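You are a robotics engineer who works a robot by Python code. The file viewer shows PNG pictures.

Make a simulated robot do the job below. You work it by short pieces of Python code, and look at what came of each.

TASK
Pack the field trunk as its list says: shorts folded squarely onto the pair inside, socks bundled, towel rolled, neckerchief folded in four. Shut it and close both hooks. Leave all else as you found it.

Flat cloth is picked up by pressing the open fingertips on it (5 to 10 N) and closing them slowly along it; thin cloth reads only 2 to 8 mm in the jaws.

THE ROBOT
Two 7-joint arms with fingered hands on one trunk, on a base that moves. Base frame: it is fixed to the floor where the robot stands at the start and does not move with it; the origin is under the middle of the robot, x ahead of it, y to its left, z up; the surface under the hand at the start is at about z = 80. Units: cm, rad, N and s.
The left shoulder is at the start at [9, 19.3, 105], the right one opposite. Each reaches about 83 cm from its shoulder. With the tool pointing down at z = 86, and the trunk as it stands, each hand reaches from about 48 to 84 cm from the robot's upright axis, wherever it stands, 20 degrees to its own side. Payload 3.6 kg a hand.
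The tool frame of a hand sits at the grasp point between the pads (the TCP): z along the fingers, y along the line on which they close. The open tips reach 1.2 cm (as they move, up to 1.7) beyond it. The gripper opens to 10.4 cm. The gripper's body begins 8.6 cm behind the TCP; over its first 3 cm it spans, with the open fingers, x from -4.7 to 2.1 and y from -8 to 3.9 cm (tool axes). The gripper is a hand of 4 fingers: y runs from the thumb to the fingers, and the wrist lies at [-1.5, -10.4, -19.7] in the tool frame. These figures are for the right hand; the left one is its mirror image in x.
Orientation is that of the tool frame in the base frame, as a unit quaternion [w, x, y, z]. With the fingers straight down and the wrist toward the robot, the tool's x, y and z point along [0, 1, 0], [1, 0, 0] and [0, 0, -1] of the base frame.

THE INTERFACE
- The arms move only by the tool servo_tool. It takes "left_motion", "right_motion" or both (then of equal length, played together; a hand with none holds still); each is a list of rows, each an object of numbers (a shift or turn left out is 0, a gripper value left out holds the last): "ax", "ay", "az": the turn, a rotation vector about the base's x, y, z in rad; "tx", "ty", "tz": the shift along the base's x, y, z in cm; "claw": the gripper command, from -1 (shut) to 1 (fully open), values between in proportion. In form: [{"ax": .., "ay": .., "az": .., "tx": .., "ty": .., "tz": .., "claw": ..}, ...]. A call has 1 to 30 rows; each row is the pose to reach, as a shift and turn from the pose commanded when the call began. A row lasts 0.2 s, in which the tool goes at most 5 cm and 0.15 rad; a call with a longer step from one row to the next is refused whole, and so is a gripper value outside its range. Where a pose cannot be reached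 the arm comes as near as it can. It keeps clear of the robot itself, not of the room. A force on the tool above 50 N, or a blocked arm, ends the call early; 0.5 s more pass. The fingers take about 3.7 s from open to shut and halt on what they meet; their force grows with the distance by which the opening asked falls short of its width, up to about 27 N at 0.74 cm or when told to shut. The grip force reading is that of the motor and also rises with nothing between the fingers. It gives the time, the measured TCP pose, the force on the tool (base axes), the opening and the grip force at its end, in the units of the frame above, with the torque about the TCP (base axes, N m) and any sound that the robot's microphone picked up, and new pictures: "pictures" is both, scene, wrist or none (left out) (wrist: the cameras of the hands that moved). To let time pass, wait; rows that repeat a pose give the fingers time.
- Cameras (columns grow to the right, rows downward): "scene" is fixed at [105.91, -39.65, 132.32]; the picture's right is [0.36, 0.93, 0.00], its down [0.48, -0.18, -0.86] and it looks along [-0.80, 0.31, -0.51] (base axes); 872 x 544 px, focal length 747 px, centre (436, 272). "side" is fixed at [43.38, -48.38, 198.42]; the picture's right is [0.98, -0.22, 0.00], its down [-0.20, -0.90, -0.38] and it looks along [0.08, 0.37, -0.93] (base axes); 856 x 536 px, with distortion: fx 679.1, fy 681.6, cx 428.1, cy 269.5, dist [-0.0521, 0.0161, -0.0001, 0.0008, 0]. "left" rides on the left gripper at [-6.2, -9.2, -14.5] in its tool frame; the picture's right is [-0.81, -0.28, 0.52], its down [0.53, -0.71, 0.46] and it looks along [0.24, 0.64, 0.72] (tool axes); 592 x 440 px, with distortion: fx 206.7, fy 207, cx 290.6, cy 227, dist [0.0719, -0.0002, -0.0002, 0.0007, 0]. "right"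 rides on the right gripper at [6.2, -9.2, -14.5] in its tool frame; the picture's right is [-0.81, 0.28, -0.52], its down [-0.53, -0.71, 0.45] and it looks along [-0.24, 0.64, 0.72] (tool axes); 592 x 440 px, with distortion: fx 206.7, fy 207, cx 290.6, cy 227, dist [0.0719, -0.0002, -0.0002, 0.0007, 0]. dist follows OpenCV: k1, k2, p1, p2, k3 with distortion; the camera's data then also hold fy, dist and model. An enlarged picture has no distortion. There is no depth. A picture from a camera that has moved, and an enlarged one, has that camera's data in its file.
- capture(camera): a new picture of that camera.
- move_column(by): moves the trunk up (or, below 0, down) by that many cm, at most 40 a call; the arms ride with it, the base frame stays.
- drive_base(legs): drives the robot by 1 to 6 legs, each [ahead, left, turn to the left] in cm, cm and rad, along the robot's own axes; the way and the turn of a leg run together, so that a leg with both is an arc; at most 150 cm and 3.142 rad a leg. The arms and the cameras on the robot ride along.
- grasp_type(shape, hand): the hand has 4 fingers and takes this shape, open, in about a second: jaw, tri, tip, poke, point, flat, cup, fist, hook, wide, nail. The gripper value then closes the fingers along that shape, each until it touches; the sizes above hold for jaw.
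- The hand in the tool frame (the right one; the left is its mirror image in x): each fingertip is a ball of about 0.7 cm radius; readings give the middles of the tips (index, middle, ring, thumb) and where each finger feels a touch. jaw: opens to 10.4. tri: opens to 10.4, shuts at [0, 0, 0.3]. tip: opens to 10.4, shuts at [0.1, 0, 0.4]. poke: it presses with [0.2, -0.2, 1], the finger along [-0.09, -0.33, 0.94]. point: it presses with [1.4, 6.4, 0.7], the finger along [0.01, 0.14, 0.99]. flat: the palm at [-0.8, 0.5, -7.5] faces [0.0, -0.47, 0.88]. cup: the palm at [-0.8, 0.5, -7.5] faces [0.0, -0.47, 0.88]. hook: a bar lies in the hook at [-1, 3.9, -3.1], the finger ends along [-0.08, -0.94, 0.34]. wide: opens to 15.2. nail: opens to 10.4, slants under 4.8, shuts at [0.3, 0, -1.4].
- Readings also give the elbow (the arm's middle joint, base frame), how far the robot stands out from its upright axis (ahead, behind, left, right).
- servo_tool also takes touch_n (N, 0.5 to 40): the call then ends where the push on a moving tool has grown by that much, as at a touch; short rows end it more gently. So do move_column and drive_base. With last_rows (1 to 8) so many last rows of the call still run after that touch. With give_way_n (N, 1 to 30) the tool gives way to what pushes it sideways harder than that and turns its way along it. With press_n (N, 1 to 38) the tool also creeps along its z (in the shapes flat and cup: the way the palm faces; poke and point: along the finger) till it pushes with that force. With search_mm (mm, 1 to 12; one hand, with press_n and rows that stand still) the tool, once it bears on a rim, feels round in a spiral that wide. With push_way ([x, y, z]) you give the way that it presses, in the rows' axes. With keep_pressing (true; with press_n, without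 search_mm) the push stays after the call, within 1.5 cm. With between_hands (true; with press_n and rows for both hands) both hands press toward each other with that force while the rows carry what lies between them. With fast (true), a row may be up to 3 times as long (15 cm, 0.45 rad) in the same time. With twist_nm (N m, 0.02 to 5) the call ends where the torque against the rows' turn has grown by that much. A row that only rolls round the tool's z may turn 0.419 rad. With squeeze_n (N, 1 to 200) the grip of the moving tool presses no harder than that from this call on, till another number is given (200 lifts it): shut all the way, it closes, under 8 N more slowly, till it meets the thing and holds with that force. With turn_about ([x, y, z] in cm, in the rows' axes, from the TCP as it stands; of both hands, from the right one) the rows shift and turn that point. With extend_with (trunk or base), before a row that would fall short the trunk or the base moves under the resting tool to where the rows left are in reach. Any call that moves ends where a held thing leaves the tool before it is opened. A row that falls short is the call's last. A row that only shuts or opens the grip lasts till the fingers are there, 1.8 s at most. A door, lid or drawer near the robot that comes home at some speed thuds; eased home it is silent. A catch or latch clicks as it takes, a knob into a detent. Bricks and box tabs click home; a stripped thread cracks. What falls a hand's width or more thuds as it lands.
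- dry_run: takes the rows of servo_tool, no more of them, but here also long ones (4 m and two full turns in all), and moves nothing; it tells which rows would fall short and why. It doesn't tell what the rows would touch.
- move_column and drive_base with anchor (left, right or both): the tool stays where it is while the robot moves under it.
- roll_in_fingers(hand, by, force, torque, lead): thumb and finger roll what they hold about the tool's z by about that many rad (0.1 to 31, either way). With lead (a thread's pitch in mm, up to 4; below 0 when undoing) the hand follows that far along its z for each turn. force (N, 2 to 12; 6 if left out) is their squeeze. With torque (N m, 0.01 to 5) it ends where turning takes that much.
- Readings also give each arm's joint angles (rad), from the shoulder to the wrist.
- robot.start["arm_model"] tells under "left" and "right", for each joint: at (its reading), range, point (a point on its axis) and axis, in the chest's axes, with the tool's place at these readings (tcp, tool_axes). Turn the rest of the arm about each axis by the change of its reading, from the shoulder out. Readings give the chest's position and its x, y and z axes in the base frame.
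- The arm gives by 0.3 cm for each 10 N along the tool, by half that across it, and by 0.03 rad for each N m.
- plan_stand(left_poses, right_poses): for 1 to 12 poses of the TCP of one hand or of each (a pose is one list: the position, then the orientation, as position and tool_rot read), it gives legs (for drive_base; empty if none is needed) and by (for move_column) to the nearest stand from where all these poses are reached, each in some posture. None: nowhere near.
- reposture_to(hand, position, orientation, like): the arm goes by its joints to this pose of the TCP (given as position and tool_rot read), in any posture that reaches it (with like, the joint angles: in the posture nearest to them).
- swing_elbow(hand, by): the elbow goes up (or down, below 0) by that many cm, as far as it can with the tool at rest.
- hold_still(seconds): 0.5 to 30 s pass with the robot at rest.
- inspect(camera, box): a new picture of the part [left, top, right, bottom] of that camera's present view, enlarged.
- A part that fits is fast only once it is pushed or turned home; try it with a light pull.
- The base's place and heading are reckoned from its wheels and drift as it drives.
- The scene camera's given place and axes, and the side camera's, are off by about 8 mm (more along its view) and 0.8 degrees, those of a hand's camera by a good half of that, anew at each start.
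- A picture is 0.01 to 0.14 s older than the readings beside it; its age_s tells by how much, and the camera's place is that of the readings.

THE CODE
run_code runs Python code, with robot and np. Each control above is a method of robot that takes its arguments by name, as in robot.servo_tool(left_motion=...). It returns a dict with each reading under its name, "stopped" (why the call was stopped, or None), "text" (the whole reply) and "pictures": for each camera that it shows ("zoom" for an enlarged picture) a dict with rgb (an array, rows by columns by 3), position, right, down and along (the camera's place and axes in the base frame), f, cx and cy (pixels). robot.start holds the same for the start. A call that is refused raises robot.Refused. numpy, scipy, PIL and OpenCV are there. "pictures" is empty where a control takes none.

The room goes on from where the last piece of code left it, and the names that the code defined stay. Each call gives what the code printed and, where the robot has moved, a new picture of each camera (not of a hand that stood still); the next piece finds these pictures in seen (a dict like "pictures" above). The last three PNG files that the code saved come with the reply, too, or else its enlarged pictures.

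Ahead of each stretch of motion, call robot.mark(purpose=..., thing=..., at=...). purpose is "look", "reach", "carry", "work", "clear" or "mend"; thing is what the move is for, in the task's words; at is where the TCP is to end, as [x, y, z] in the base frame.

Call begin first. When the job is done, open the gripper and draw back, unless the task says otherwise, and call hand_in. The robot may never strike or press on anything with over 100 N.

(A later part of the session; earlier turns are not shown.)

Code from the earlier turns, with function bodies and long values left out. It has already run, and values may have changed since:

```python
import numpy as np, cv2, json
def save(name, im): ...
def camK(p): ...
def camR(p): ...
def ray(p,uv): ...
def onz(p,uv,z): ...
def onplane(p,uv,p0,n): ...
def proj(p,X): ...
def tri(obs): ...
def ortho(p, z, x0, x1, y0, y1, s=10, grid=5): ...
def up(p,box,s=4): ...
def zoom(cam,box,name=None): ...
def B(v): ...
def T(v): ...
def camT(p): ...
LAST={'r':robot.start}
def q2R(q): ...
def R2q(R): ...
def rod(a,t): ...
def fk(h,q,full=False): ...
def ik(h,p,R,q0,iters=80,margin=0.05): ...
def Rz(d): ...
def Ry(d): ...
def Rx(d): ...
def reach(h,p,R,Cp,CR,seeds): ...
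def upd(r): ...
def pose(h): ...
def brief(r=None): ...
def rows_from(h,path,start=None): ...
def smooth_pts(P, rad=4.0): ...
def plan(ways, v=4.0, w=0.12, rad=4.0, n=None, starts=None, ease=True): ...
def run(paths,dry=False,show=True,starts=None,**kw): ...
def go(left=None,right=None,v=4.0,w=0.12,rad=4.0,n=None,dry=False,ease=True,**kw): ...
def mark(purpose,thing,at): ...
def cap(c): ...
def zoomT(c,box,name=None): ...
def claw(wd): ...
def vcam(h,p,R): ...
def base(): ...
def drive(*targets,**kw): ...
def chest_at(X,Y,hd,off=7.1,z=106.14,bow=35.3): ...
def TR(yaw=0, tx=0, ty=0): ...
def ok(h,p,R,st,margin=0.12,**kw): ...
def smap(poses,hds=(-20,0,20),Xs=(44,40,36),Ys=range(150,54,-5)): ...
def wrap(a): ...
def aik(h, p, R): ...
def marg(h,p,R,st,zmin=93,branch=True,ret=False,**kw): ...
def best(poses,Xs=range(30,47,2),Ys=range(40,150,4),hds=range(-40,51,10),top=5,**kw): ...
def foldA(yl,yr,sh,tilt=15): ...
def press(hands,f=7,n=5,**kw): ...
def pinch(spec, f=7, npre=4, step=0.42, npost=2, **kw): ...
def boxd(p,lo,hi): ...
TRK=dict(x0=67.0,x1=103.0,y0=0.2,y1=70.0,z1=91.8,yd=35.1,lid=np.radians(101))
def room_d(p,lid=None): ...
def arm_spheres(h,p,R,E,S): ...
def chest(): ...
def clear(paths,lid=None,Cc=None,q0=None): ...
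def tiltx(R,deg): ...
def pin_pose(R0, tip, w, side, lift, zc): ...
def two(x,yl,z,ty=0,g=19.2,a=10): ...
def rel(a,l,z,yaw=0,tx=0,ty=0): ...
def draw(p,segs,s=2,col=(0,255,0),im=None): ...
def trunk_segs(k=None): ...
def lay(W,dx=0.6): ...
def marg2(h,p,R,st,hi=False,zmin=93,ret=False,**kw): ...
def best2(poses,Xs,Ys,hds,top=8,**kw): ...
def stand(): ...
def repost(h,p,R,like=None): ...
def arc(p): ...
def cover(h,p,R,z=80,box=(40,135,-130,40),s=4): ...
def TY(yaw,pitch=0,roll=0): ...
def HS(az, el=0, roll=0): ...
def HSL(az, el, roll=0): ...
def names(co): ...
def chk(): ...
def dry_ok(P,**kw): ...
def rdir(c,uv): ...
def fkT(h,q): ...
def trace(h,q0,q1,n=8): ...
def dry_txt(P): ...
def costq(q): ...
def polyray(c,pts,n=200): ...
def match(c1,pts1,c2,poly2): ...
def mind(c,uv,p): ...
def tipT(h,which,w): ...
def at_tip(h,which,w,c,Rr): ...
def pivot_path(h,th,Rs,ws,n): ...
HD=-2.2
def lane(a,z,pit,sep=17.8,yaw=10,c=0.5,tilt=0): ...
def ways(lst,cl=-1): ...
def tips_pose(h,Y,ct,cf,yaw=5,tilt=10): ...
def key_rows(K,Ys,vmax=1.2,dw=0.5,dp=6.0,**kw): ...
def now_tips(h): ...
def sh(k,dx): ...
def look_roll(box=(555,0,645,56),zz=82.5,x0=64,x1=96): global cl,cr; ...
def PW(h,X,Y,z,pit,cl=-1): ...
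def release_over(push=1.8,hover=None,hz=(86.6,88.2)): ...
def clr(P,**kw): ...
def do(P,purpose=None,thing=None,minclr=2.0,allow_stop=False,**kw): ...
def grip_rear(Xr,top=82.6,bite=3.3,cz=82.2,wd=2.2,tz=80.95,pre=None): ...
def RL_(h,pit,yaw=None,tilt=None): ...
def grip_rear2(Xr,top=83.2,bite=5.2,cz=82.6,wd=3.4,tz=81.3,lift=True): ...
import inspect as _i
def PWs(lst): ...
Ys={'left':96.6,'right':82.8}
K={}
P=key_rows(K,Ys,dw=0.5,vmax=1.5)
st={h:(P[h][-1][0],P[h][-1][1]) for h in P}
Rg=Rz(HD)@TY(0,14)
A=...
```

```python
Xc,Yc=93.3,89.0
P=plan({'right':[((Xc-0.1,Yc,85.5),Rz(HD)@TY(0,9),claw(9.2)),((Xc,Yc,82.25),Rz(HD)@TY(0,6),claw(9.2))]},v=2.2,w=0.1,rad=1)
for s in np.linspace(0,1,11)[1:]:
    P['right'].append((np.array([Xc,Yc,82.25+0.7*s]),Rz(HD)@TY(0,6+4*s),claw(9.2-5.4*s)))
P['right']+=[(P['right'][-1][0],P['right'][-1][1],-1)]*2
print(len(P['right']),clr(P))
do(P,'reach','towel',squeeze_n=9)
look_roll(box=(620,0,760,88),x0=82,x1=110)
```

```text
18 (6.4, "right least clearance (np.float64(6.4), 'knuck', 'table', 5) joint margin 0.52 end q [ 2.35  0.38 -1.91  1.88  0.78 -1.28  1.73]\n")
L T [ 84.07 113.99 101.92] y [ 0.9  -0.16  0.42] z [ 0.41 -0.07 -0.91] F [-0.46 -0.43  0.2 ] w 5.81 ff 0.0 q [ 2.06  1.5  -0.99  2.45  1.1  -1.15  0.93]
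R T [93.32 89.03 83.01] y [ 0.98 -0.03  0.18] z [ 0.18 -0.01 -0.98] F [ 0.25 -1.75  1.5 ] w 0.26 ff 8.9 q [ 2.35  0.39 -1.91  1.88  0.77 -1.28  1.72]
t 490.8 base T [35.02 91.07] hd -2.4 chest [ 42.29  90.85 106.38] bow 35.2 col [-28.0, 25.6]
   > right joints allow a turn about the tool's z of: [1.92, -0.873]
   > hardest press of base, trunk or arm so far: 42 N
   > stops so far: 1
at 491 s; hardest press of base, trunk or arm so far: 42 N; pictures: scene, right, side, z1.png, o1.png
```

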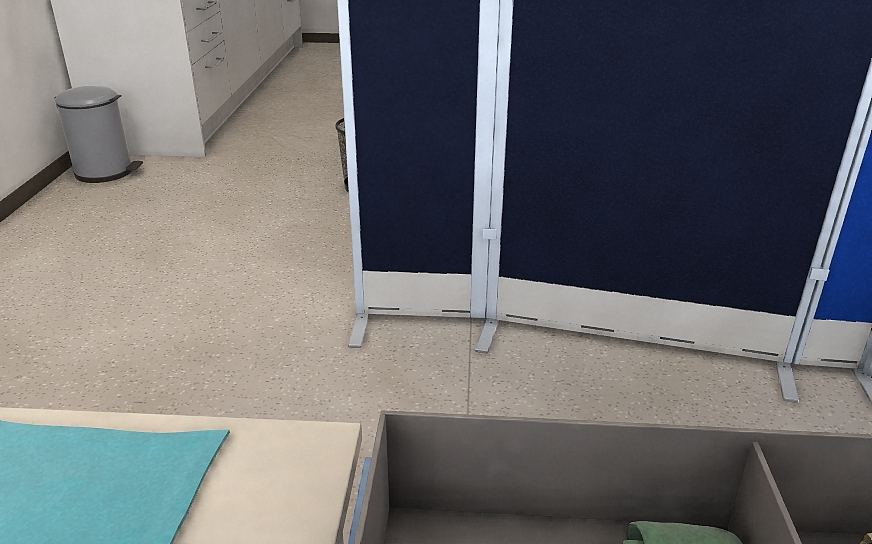

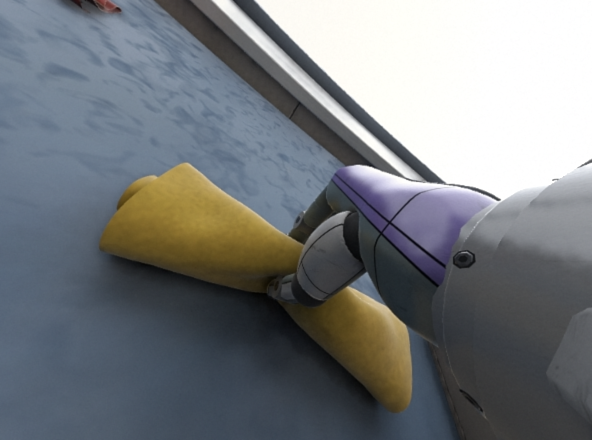

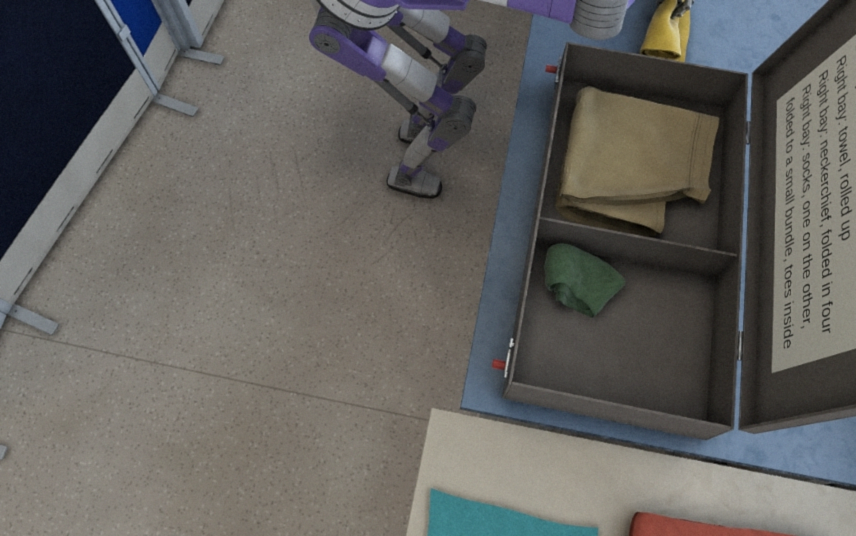

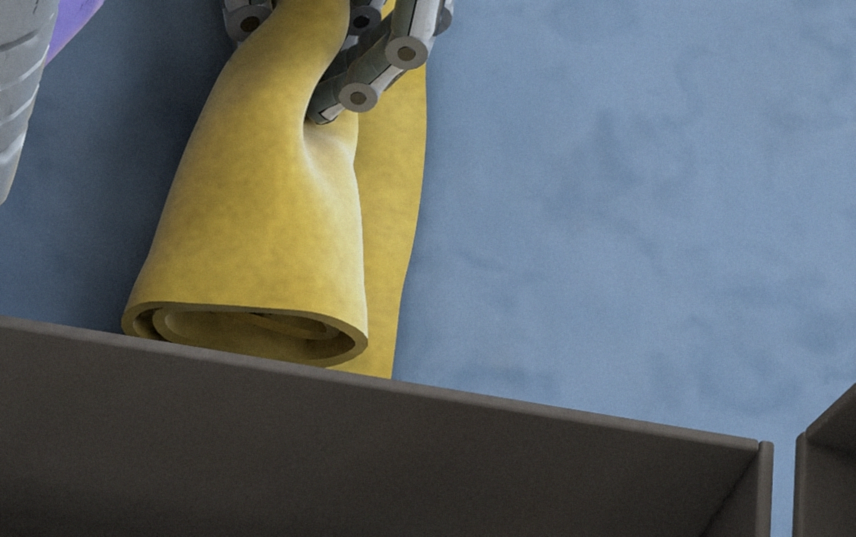

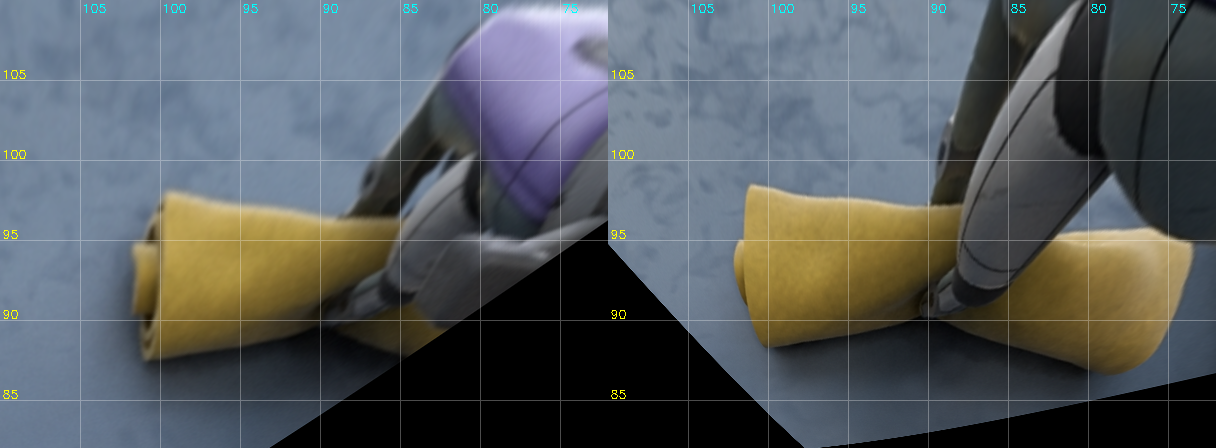

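```python
r=LAST['r']
print(np.round(r['right_fingertips'],2)); print({k:v for k,v in r.items() if 'touch' in k})
zoomT('right',[200,170,400,330],'z1.png')
zoomT('left',[430,110,592,250],'z2.png')
zoomT('side',[630,0,720,56],'z3.png')
```

```text
[[ 0.62  0.54  0.54]
 [-1.13  0.5   0.42]
 [-2.86  0.05  0.03]
 [-0.11 -2.14  0.38]]
{}
at 491 s; hardest press of base, trunk or arm so far: 42 N; pictures: z1.png, z2.png, z3.png
```

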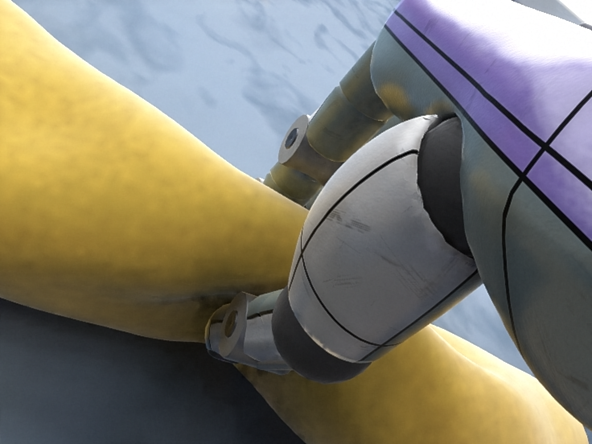

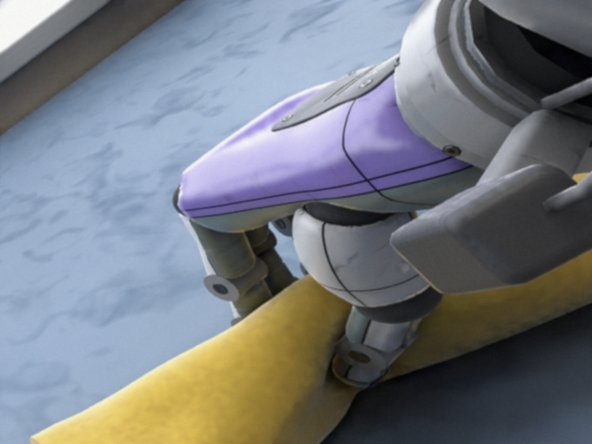

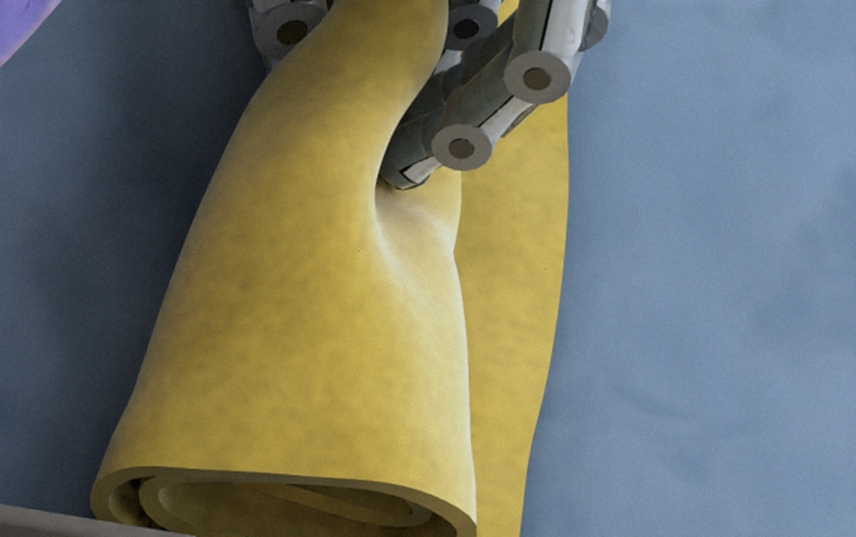

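```python
Rc=Rz(HD)@Ry(-10)@TY(90,15)
P=plan({'right':[((92.5,88.5,92),Rz(HD)@TY(8,12),-1),((89,84,100),Rz(HD)@Ry(-8)@TY(50,12),-1),((85,79.5,103),Rc,-1)]},v=3.2,w=0.12,rad=4)
print(len(P['right']),clr(P))
do(P,'carry','towel')
zoomT('side',[600,0,800,125],'z3.png')
```

```text
17 (8.2, "right least clearance (np.float64(8.2), 'thumbbase', 'table', 0) joint margin 0.31 end q [ 2.49  0.97 -1.52  1.75  2.35 -1.08 -0.9 ]\n")
L T [ 84.08 113.96 101.93] y [ 0.9  -0.16  0.42] z [ 0.41 -0.07 -0.91] F [-0.34 -0.7   0.  ] w 5.81 ff 0.0 q [ 2.06  1.49 -0.99  2.45  1.1  -1.15  0.93]
R T [ 85.06  79.53 102.96] y [-0.    0.97  0.26] z [ 0.18  0.25 -0.95] F [ 1.19 -1.66 -1.2 ] w 0.12 ff 8.8 q [ 2.44  0.97 -1.45  1.76  2.31 -1.09 -0.87]
t 494.5 base T [35.02 91.07] hd -2.4 chest [ 42.31  90.84 106.36] bow 35.2 col [-28.0, 25.6]
   > right joints allow a turn about the tool's z of: [3.665, -2.443]
   > hardest press of base, trunk or arm so far: 42 N
   > stops so far: 1
at 495 s; hardest press of base, trunk or arm so far: 42 N; pictures: scene, right, side, z3.png
```

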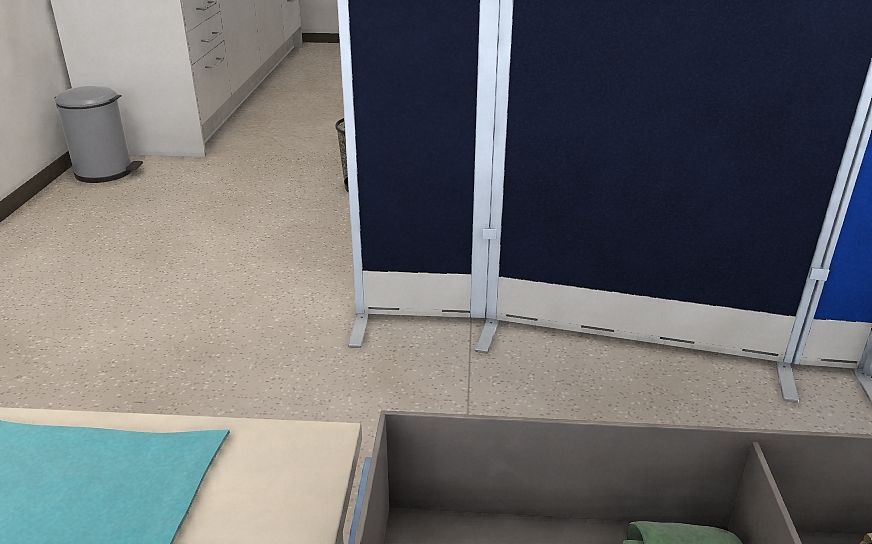

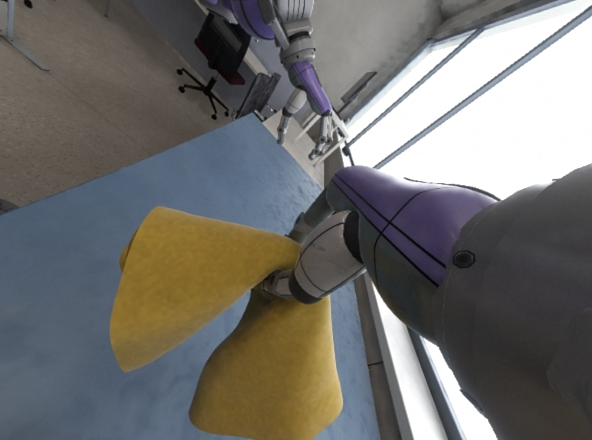

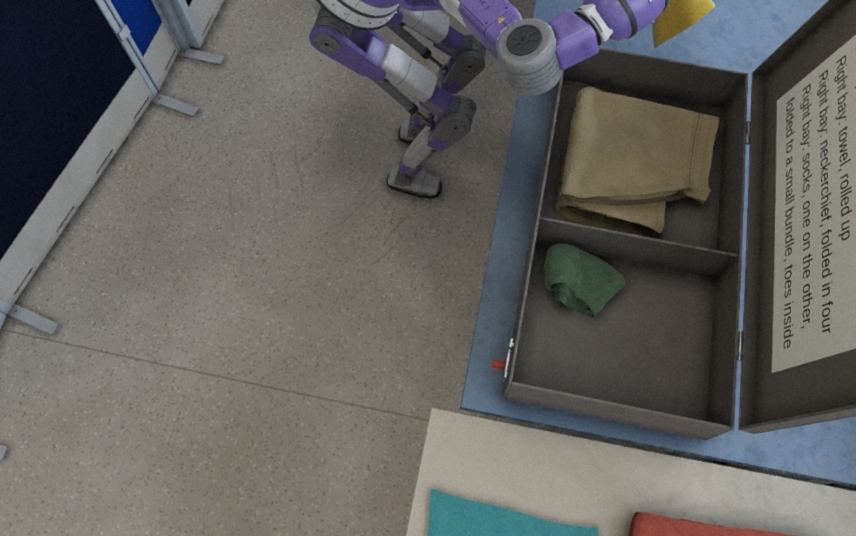

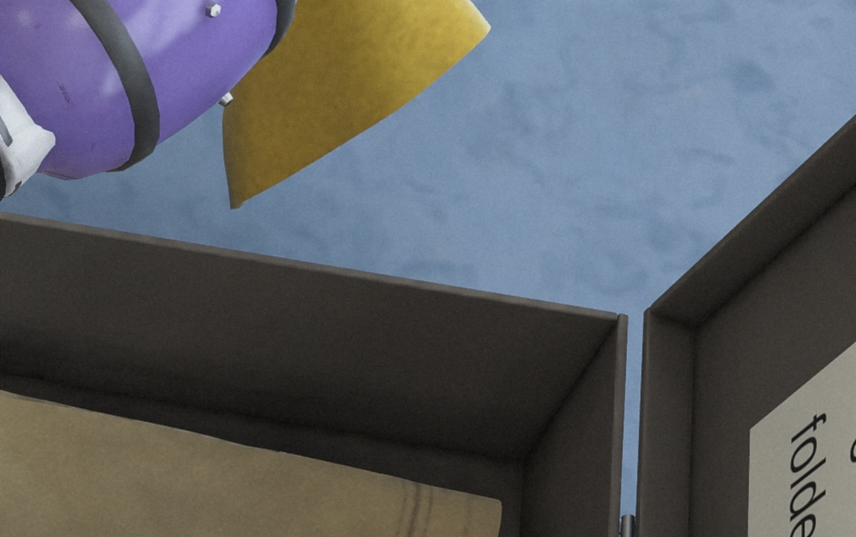

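```python
cl=cap('left'); cr=cap('right'); cs=cap('side')
save('a.png',np.hstack([cl['rgb'],cr['rgb']]))
zoomT('left',[392,20,592,240],'z2.png')
zoomT('right',[80,180,380,440],'z1.png')
```

```text
at 496 s; hardest press of base, trunk or arm so far: 42 N; pictures: a.png, z2.png, z1.png
```

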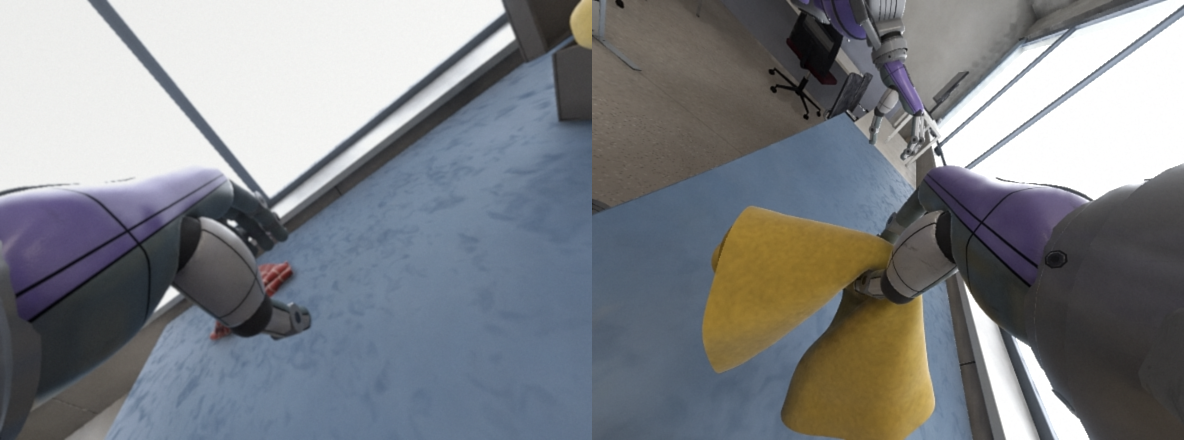

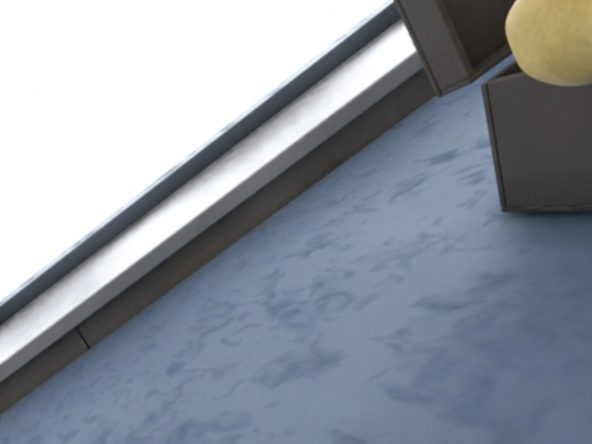

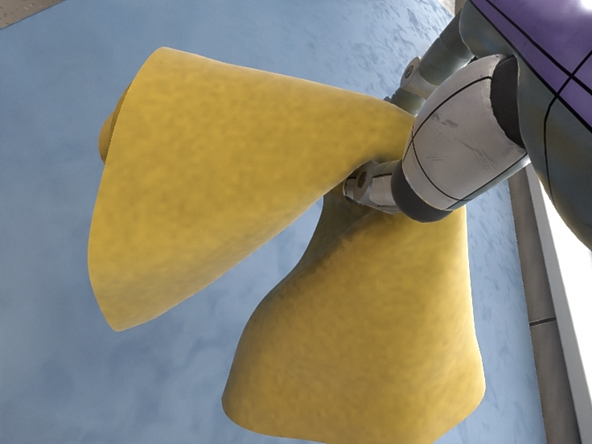

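```python
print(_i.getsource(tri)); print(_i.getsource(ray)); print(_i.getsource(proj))
def raypts(p,u,v,ds):
    o,d=ray(p,u,v) if isinstance(ray(p,u,v),tuple) else (None,None)
    return [np.round(o+d*t,1) for t in ds]
p0=pose('right')[0]
def onsphere(p,u,v,c,rad):
    o=np.array(p['position']); d=rdir(p,u,v); d=d/np.linalg.norm(d); b=(c-o)@d; disc=b*b-((c-o)@(c-o)-rad*rad)
    return None if disc<0 else (np.round(o+d*(b-np.sqrt(disc)),1),np.round(o+d*(b+np.sqrt(disc)),1))
for nm,(u,v) in dict(near_front=(162,207),near_tail=(126,372),near_core=(120,262),far_tail=(191,420),far_b=(342,405)).items():
    print(nm,[onsphere(cr,u,v,p0,rr) for rr in (14,16)])
for nm,(u,v) in dict(A=(654.9,48.4),B=(714.5,6.5)).items():
    print(nm,[onsphere(cs,u,v,p0,rr) for rr in (14,16)])
print(onsphere(cl,575,30,p0,14))
```

```text
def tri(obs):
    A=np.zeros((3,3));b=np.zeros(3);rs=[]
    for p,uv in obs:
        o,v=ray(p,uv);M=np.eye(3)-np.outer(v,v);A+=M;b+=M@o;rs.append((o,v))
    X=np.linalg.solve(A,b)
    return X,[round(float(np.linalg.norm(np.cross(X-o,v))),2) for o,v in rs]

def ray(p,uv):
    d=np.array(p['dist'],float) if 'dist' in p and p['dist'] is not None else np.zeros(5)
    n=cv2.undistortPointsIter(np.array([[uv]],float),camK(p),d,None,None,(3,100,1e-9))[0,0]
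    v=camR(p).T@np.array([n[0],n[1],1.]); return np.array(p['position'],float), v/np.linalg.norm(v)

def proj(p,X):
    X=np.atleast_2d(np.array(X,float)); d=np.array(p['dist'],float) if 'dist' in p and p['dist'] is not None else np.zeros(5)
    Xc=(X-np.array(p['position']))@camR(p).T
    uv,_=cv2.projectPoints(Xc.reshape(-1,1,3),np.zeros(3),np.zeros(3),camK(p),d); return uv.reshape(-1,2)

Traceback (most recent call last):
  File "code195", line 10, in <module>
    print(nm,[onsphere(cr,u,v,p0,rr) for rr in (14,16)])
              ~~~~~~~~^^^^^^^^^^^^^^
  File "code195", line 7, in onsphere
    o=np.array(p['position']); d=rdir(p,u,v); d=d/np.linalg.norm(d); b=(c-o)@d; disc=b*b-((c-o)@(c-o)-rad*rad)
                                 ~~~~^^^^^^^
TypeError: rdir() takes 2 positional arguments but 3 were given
at 496 s; hardest press of base, trunk or arm so far: 42 N; pictures: none, as the robot has not moved
```

```python
def onsphere(p,uv,c,rad):
    o,d=ray(p,uv); b=(c-o)@d; disc=b*b-((c-o)@(c-o)-rad*rad)
    return None if disc<0 else np.round(o+d*(b+np.sqrt(disc)),1)
print(cr['position'])
for nm,uv in dict(near_front=(162,207),near_tail=(126,372),near_core=(120,262),far_tail=(191,420),far_b=(342,405)).items():
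    print(nm,[onsphere(cr,uv,p0,rr) for rr in (14,16)])
for nm,uv in dict(A=(654.9,48.4),B=(714.5,6.5)).items():
    print(nm,[onsphere(cs,uv,p0,rr) for rr in (14,16)])
print(tri([(cr,(191,420)),(cs,(654.9,48.4))]),tri([(cr,(342,405)),(cs,(714.5,6.5))]))
```

```text
[ 76.38  67.2  113.29]
near_front [array([73.9, 83.6, 95.5]), array([73.7, 85.5, 93.4])]
near_tail [array([80.3, 72.5, 91.9]), array([80.8, 73.2, 88.9])]
near_core [array([74.8, 78.1, 93.5]), array([74.6, 79.6, 90.9])]
far_tail [array([86.4, 71.2, 91.8]), array([87.6, 71.6, 89.3])]
far_b [array([97.1, 73.9, 98.4]), array([99.1, 74.6, 97. ])]
A [array([85.2, 73. , 90.6]), array([86. , 75.9, 87.4])]
B [array([95.4, 83. , 94.2]), array([96. , 84.7, 92.5])]
(array([85.01, 70.66, 93.53]), [0.53, 0.53]) (array([ 91.89,  72.65, 102.96]), [0.82, 0.82])
at 496 s; hardest press of base, trunk or arm so far: 42 N; pictures: none, as the robot has not moved
```

```python
Rc2=Rz(HD)@Ry(-12)@TY(90,5)
P=plan({'right':[((85.5,79.5,109),Rc2,-1)]},v=3,w=0.12)
print(len(P['right']),clr(P))
do(P,'carry','towel')
print({k:np.round(T(v),1) for k,v in LAST['r'].items() if 'elbow' in k})
zoomT('side',[600,0,800,125],'z3.png')
```

```text
3 (14.0, "right least clearance (np.float64(14.0), 'elbow', 'front', 0) joint margin 0.34 end q [ 2.63  0.83 -1.47  1.63  2.24 -1.29 -0.75]\n")
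L T [ 84.08 113.96 101.94] y [ 0.9  -0.16  0.42] z [ 0.41 -0.07 -0.91] F [-0.32 -0.26 -0.2 ] w 5.81 ff 0.0 q [ 2.06  1.49 -0.99  2.45  1.1  -1.15  0.93]
R T [ 85.49  79.44 108.97] y [0.01 1.   0.09] z [ 0.21  0.08 -0.98] F [ 1.18 -1.88 -1.  ] w 0.02 ff 8.8 q [ 2.64  0.83 -1.48  1.62  2.25 -1.28 -0.76]
t 497.0 base T [35.02 91.07] hd -2.4 chest [ 42.32  90.85 106.33] bow 35.2 col [-28.0, 25.6]
   > right joints allow a turn about the tool's z of: [2.967, -1.571]
   > hardest press of base, trunk or arm so far: 42 N
   > stops so far: 1
{'left_elbow': array([ 50.9, 140.8, 106.2]), 'right_elbow': array([ 63.2,  49.7, 115.6])}
at 498 s; hardest press of base, trunk or arm so far: 42 N; pictures: scene, right, side, z3.png
```

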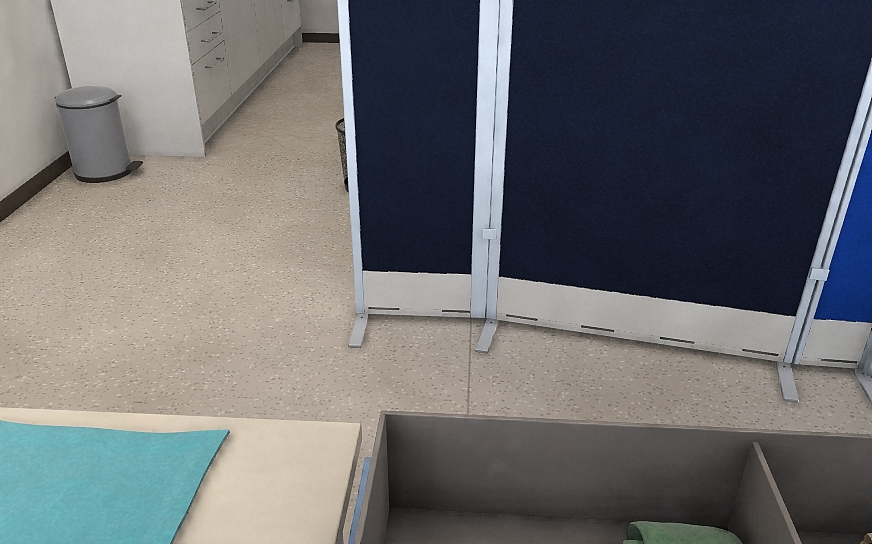

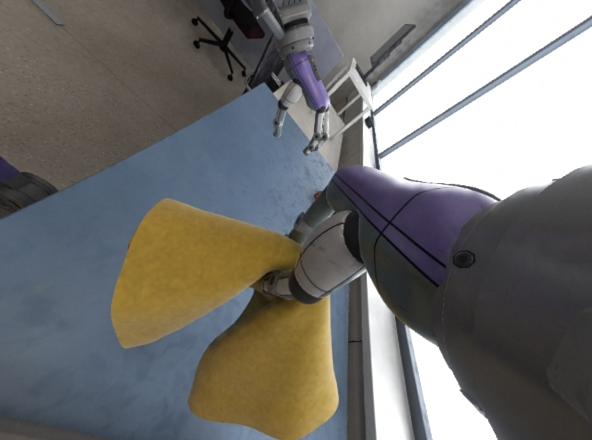

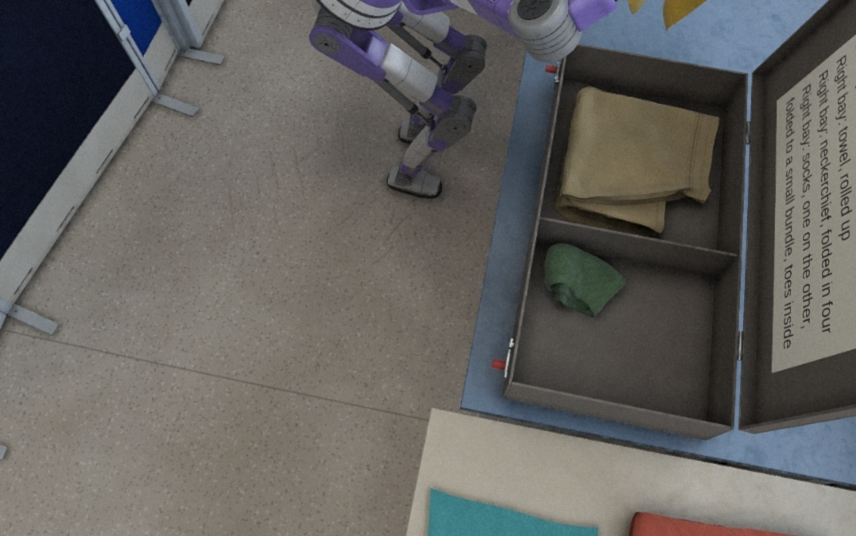

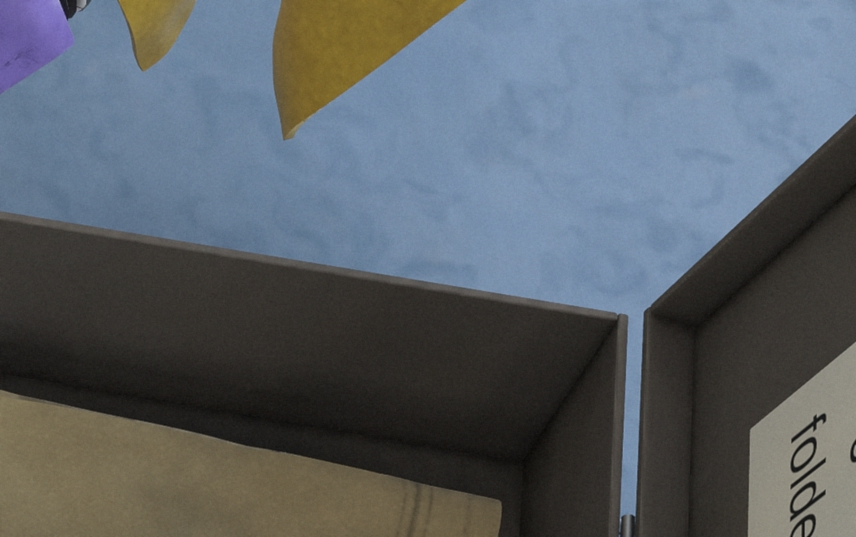

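```python
mark('carry','towel',(82.7,12.5,109))
drive((32.3,24.1,-2.4))
cs=cap('side'); cr=cap('right'); cl=cap('left'); csc=cap('scene')
print(np.round(LAST['r']['right_fingertips'],2))
save('a.png',np.hstack([cl['rgb'],cr['rgb']]))
```

```text
legs [[0.065, -67.024, -0.001]]
L T [ 81.57  47.44 101.95] y [ 0.9  -0.14  0.42] z [ 0.41 -0.07 -0.91] F [-0.03 -0.89  0.3 ] w 5.81 ff 0.0 q [ 2.06  1.49 -0.99  2.45  1.1  -1.15  0.93]
R T [ 83.37  12.92 108.98] y [0.   1.   0.09] z [ 0.21  0.08 -0.97] F [ 1.18 -1.88 -0.9 ] w 0.02 ff 8.9 q [ 2.64  0.83 -1.48  1.62  2.25 -1.28 -0.76]
t 504.8 base T [33.02 24.36] hd -1.4 chest [ 40.1   23.8  106.33] bow 35.2 col [-28.0, 25.6]
   > hardest press of base, trunk or arm so far: 42 N
   > stops so far: 1
[[ 0.62  0.54  0.54]
 [-1.24  0.23  0.53]
 [-2.75 -0.01 -0.06]
 [ 0.58 -2.03  0.4 ]]
at 507 s; hardest press of base, trunk or arm so far: 42 N; pictures: scene, right, left, side, a.png
```

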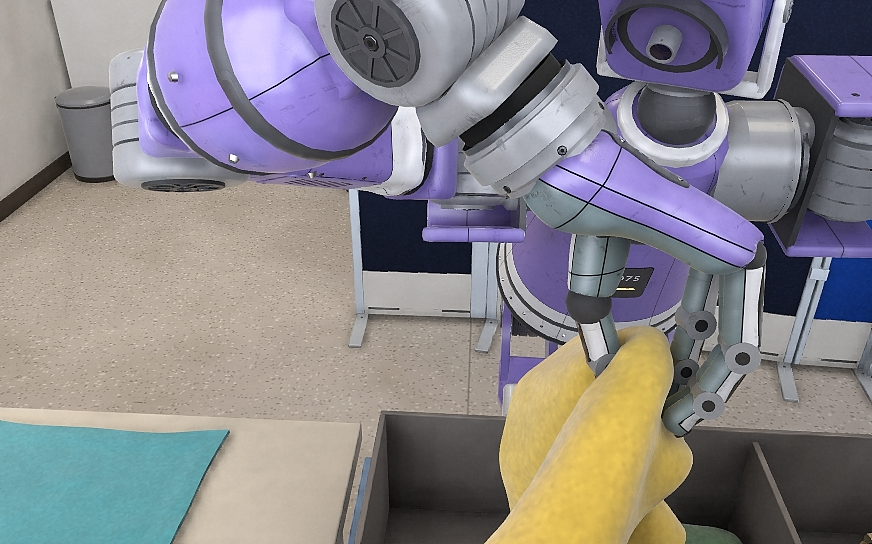

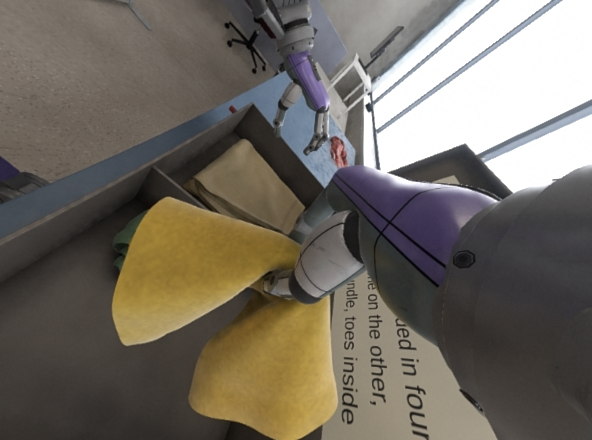

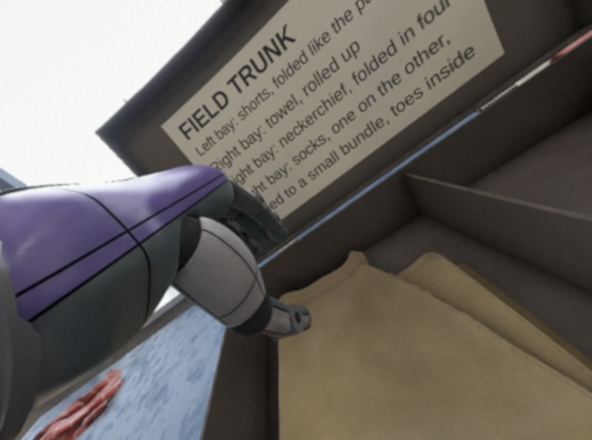

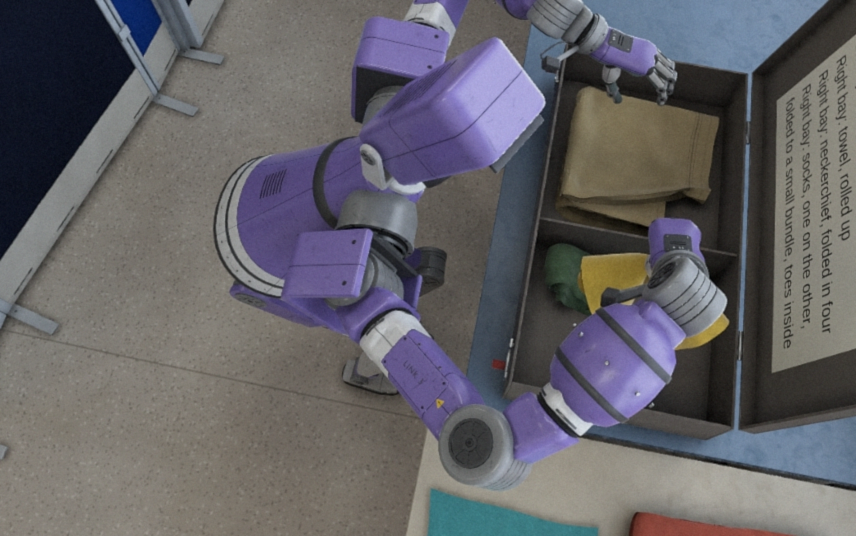

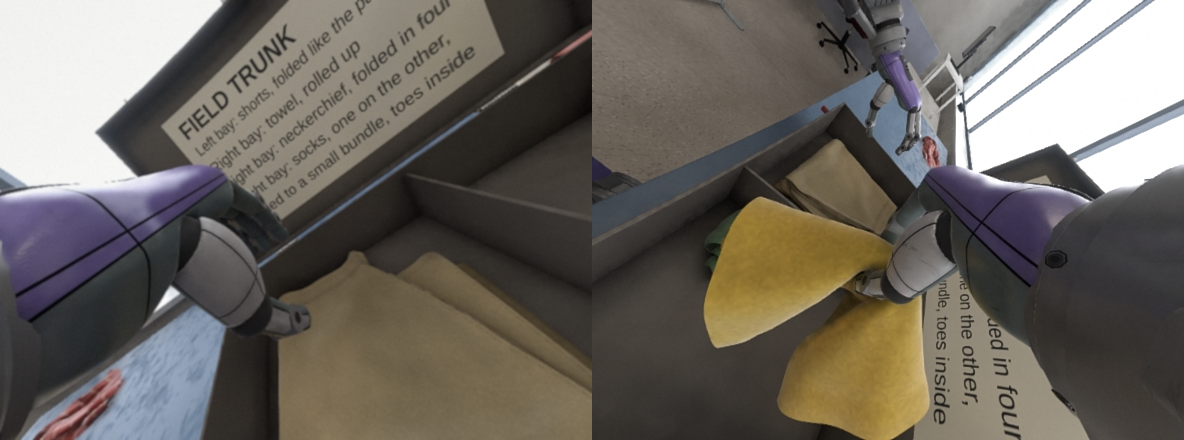

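```python
o1=ortho(cr,91.8,60,110,-6,74,s=7); o2=ortho(cl,91.8,60,110,-6,74,s=7); o3=ortho(cs,91.8,60,110,-6,74,s=7)
save('o1.png',np.vstack([o1,o2,o3]))
import cv2
def drawtips(c,name):
    im=c['rgb'].copy()
    for h in ('left','right'):
        p,Rr=pose(h)
        for t in np.array(LAST['r'][h+'_fingertips']):
            uv=proj(c,p+Rr@t)[0]
            if np.all(np.abs(uv)<3000): cv2.circle(im,(int(round(uv[0])),int(round(uv[1]))),3,(255,0,0),1)
    return im
save('a.png',np.vstack([drawtips(csc,'')[:536,:856],drawtips(cs,'')]))
```

```text
at 507 s; hardest press of base, trunk or arm so far: 42 N; pictures: o1.png, a.png
```

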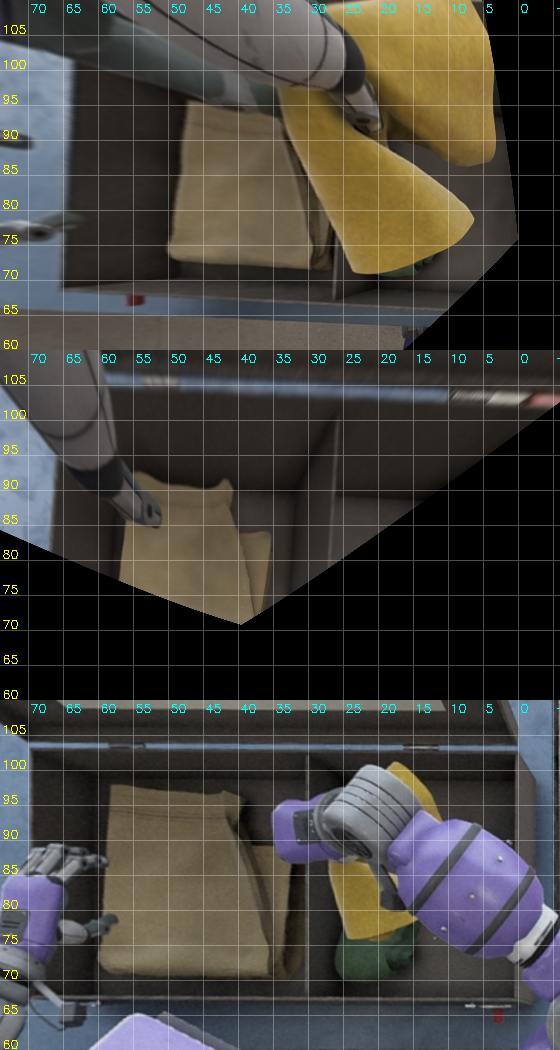

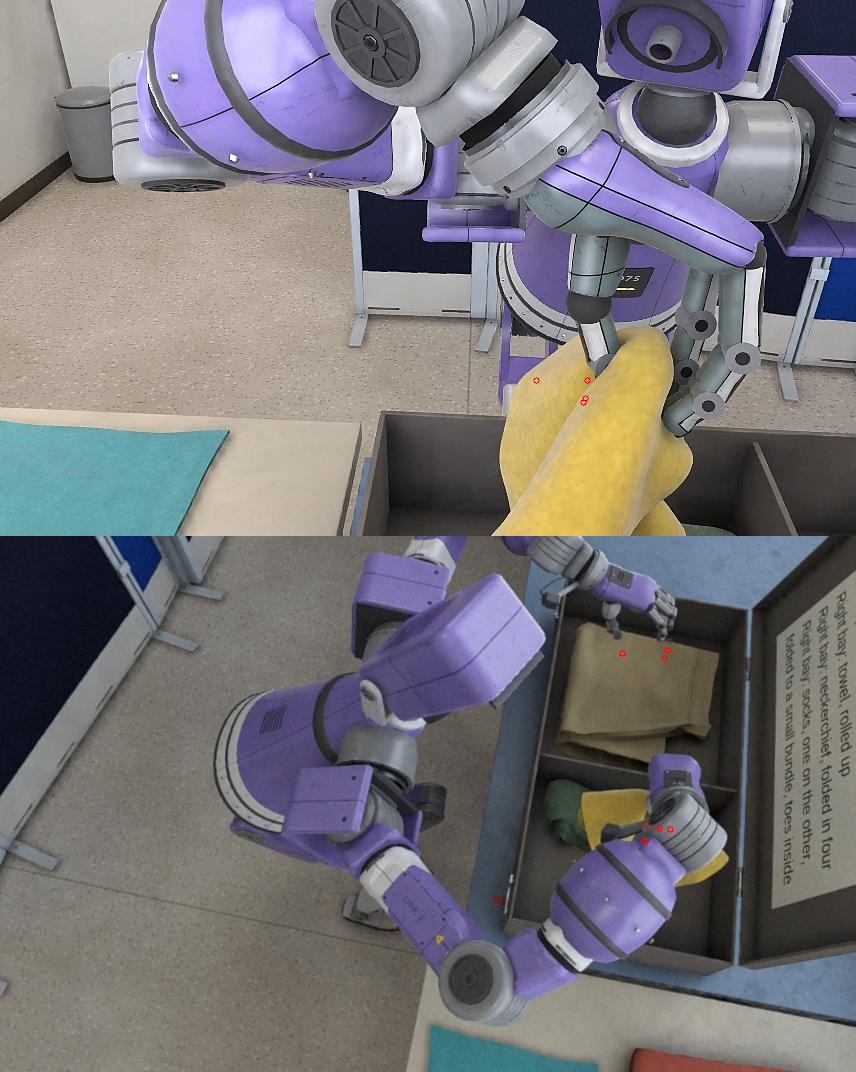

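```python
TRK.update(x0=66.6,x1=103.0,y0=-3.9,y1=66.0,yd=26.4)
def RB(pit,lean=0): return Rz(HD)@Ry(-lean)@TY(90,pit)
P=plan({'right':[((84.5,9.2,100),RB(8,5),-1),((84.6,8.6,93),RB(8,0),-1),((84.6,6.3,88.5),RB(-3),-1)]},v=2.4,w=0.1,rad=3)
print(len(P['right']),clr(P))
do(P,'carry','towel')
zoomT('side',[490,200,760,440],'z3.png')
zoomT('scene',[340,330,780,544],'z2.png')
```

```text
12 (4.5, "right least clearance (np.float64(4.5), 'thumbbase', 'rwall', 11) joint margin 0.35 end q [ 2.33  0.92 -1.67  1.64  2.13 -1.21 -0.93]\n")
L T [ 81.57  47.5  101.93] y [ 0.9  -0.14  0.42] z [ 0.41 -0.07 -0.91] F [-0.16 -0.62  0.1 ] w 5.81 ff 0.0 q [ 2.06  1.49 -0.99  2.45  1.1  -1.15  0.93]
R T [84.63  6.4  88.52] y [ 0.04  1.   -0.05] z [-0.   -0.05 -1.  ] F [ 0.75 -1.42 -0.9 ] w 0.0 ff 9.0 q [ 2.32  0.92 -1.66  1.64  2.12 -1.2  -0.93]
t 509.4 base T [33.02 24.37] hd -1.4 chest [ 40.08  23.86 106.43] bow 35.2 col [-28.0, 25.6]
   > right joints allow a turn about the tool's z of: [3.84, -2.269]
   > hardest press of base, trunk or arm so far: 42 N
   > stops so far: 1
at 510 s; hardest press of base, trunk or arm so far: 42 N; pictures: scene, right, side, z3.png, z2.png
```

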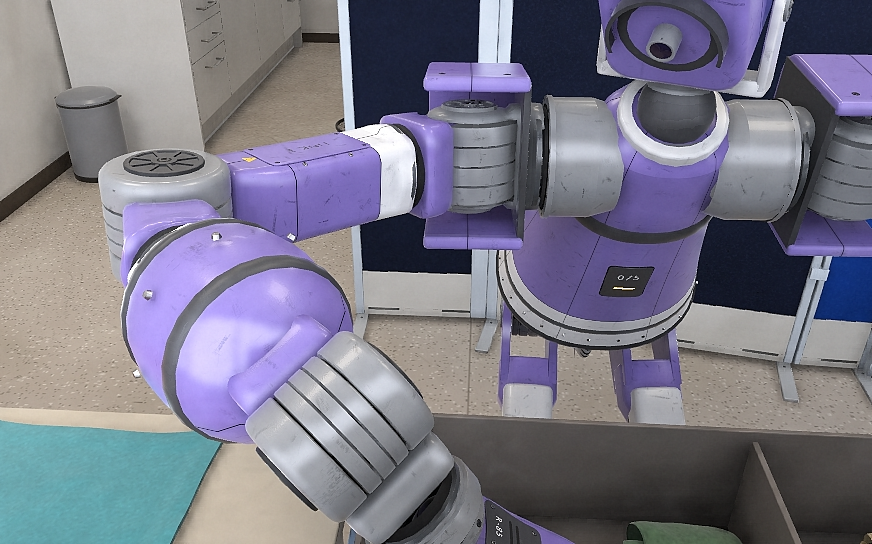

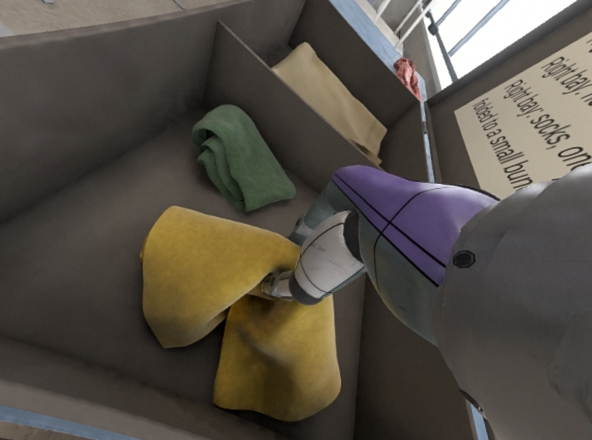

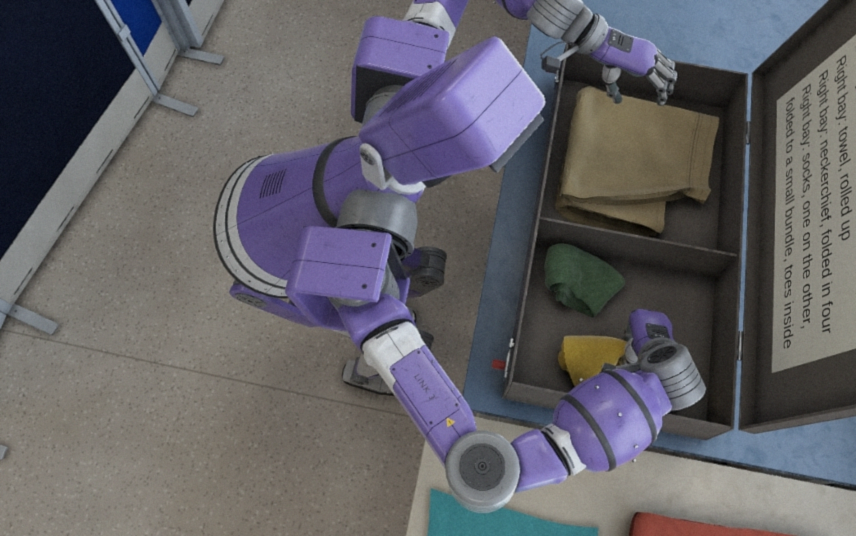

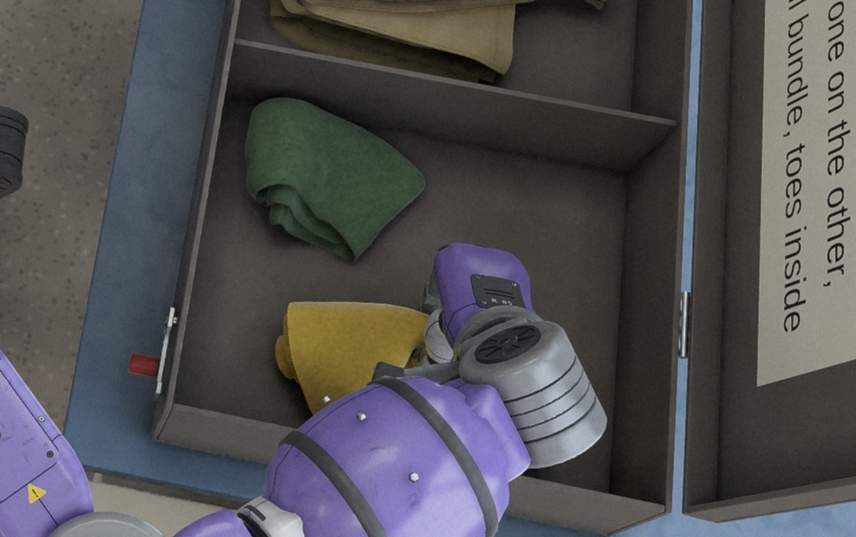

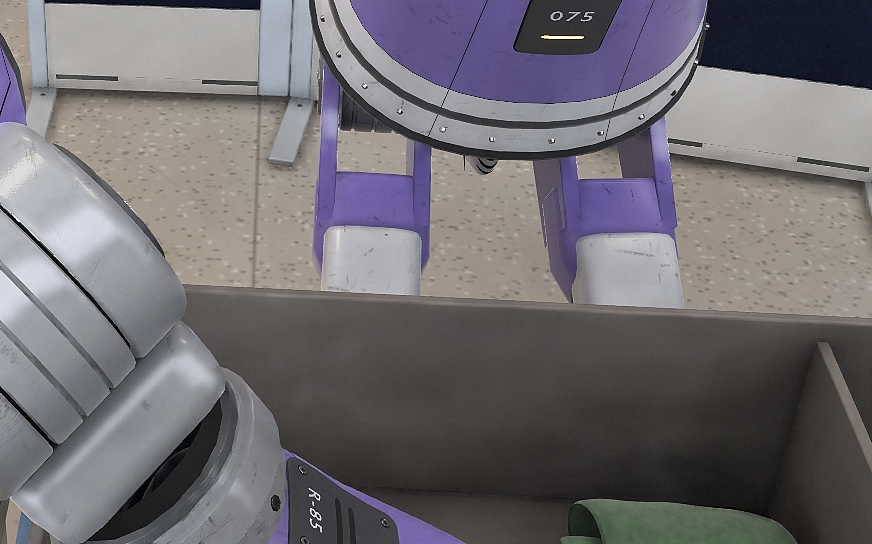

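```python
cr=cap('right'); cs=cap('side')
save('o1.png',np.hstack([ortho(cr,82,64,105,-8,22,s=16),ortho(cs,82,64,105,-4,26,s=16)]))
zoomT('right',[110,180,380,440],'z1.png')
```

```text
at 510 s; hardest press of base, trunk or arm so far: 42 N; pictures: o1.png, z1.png
```

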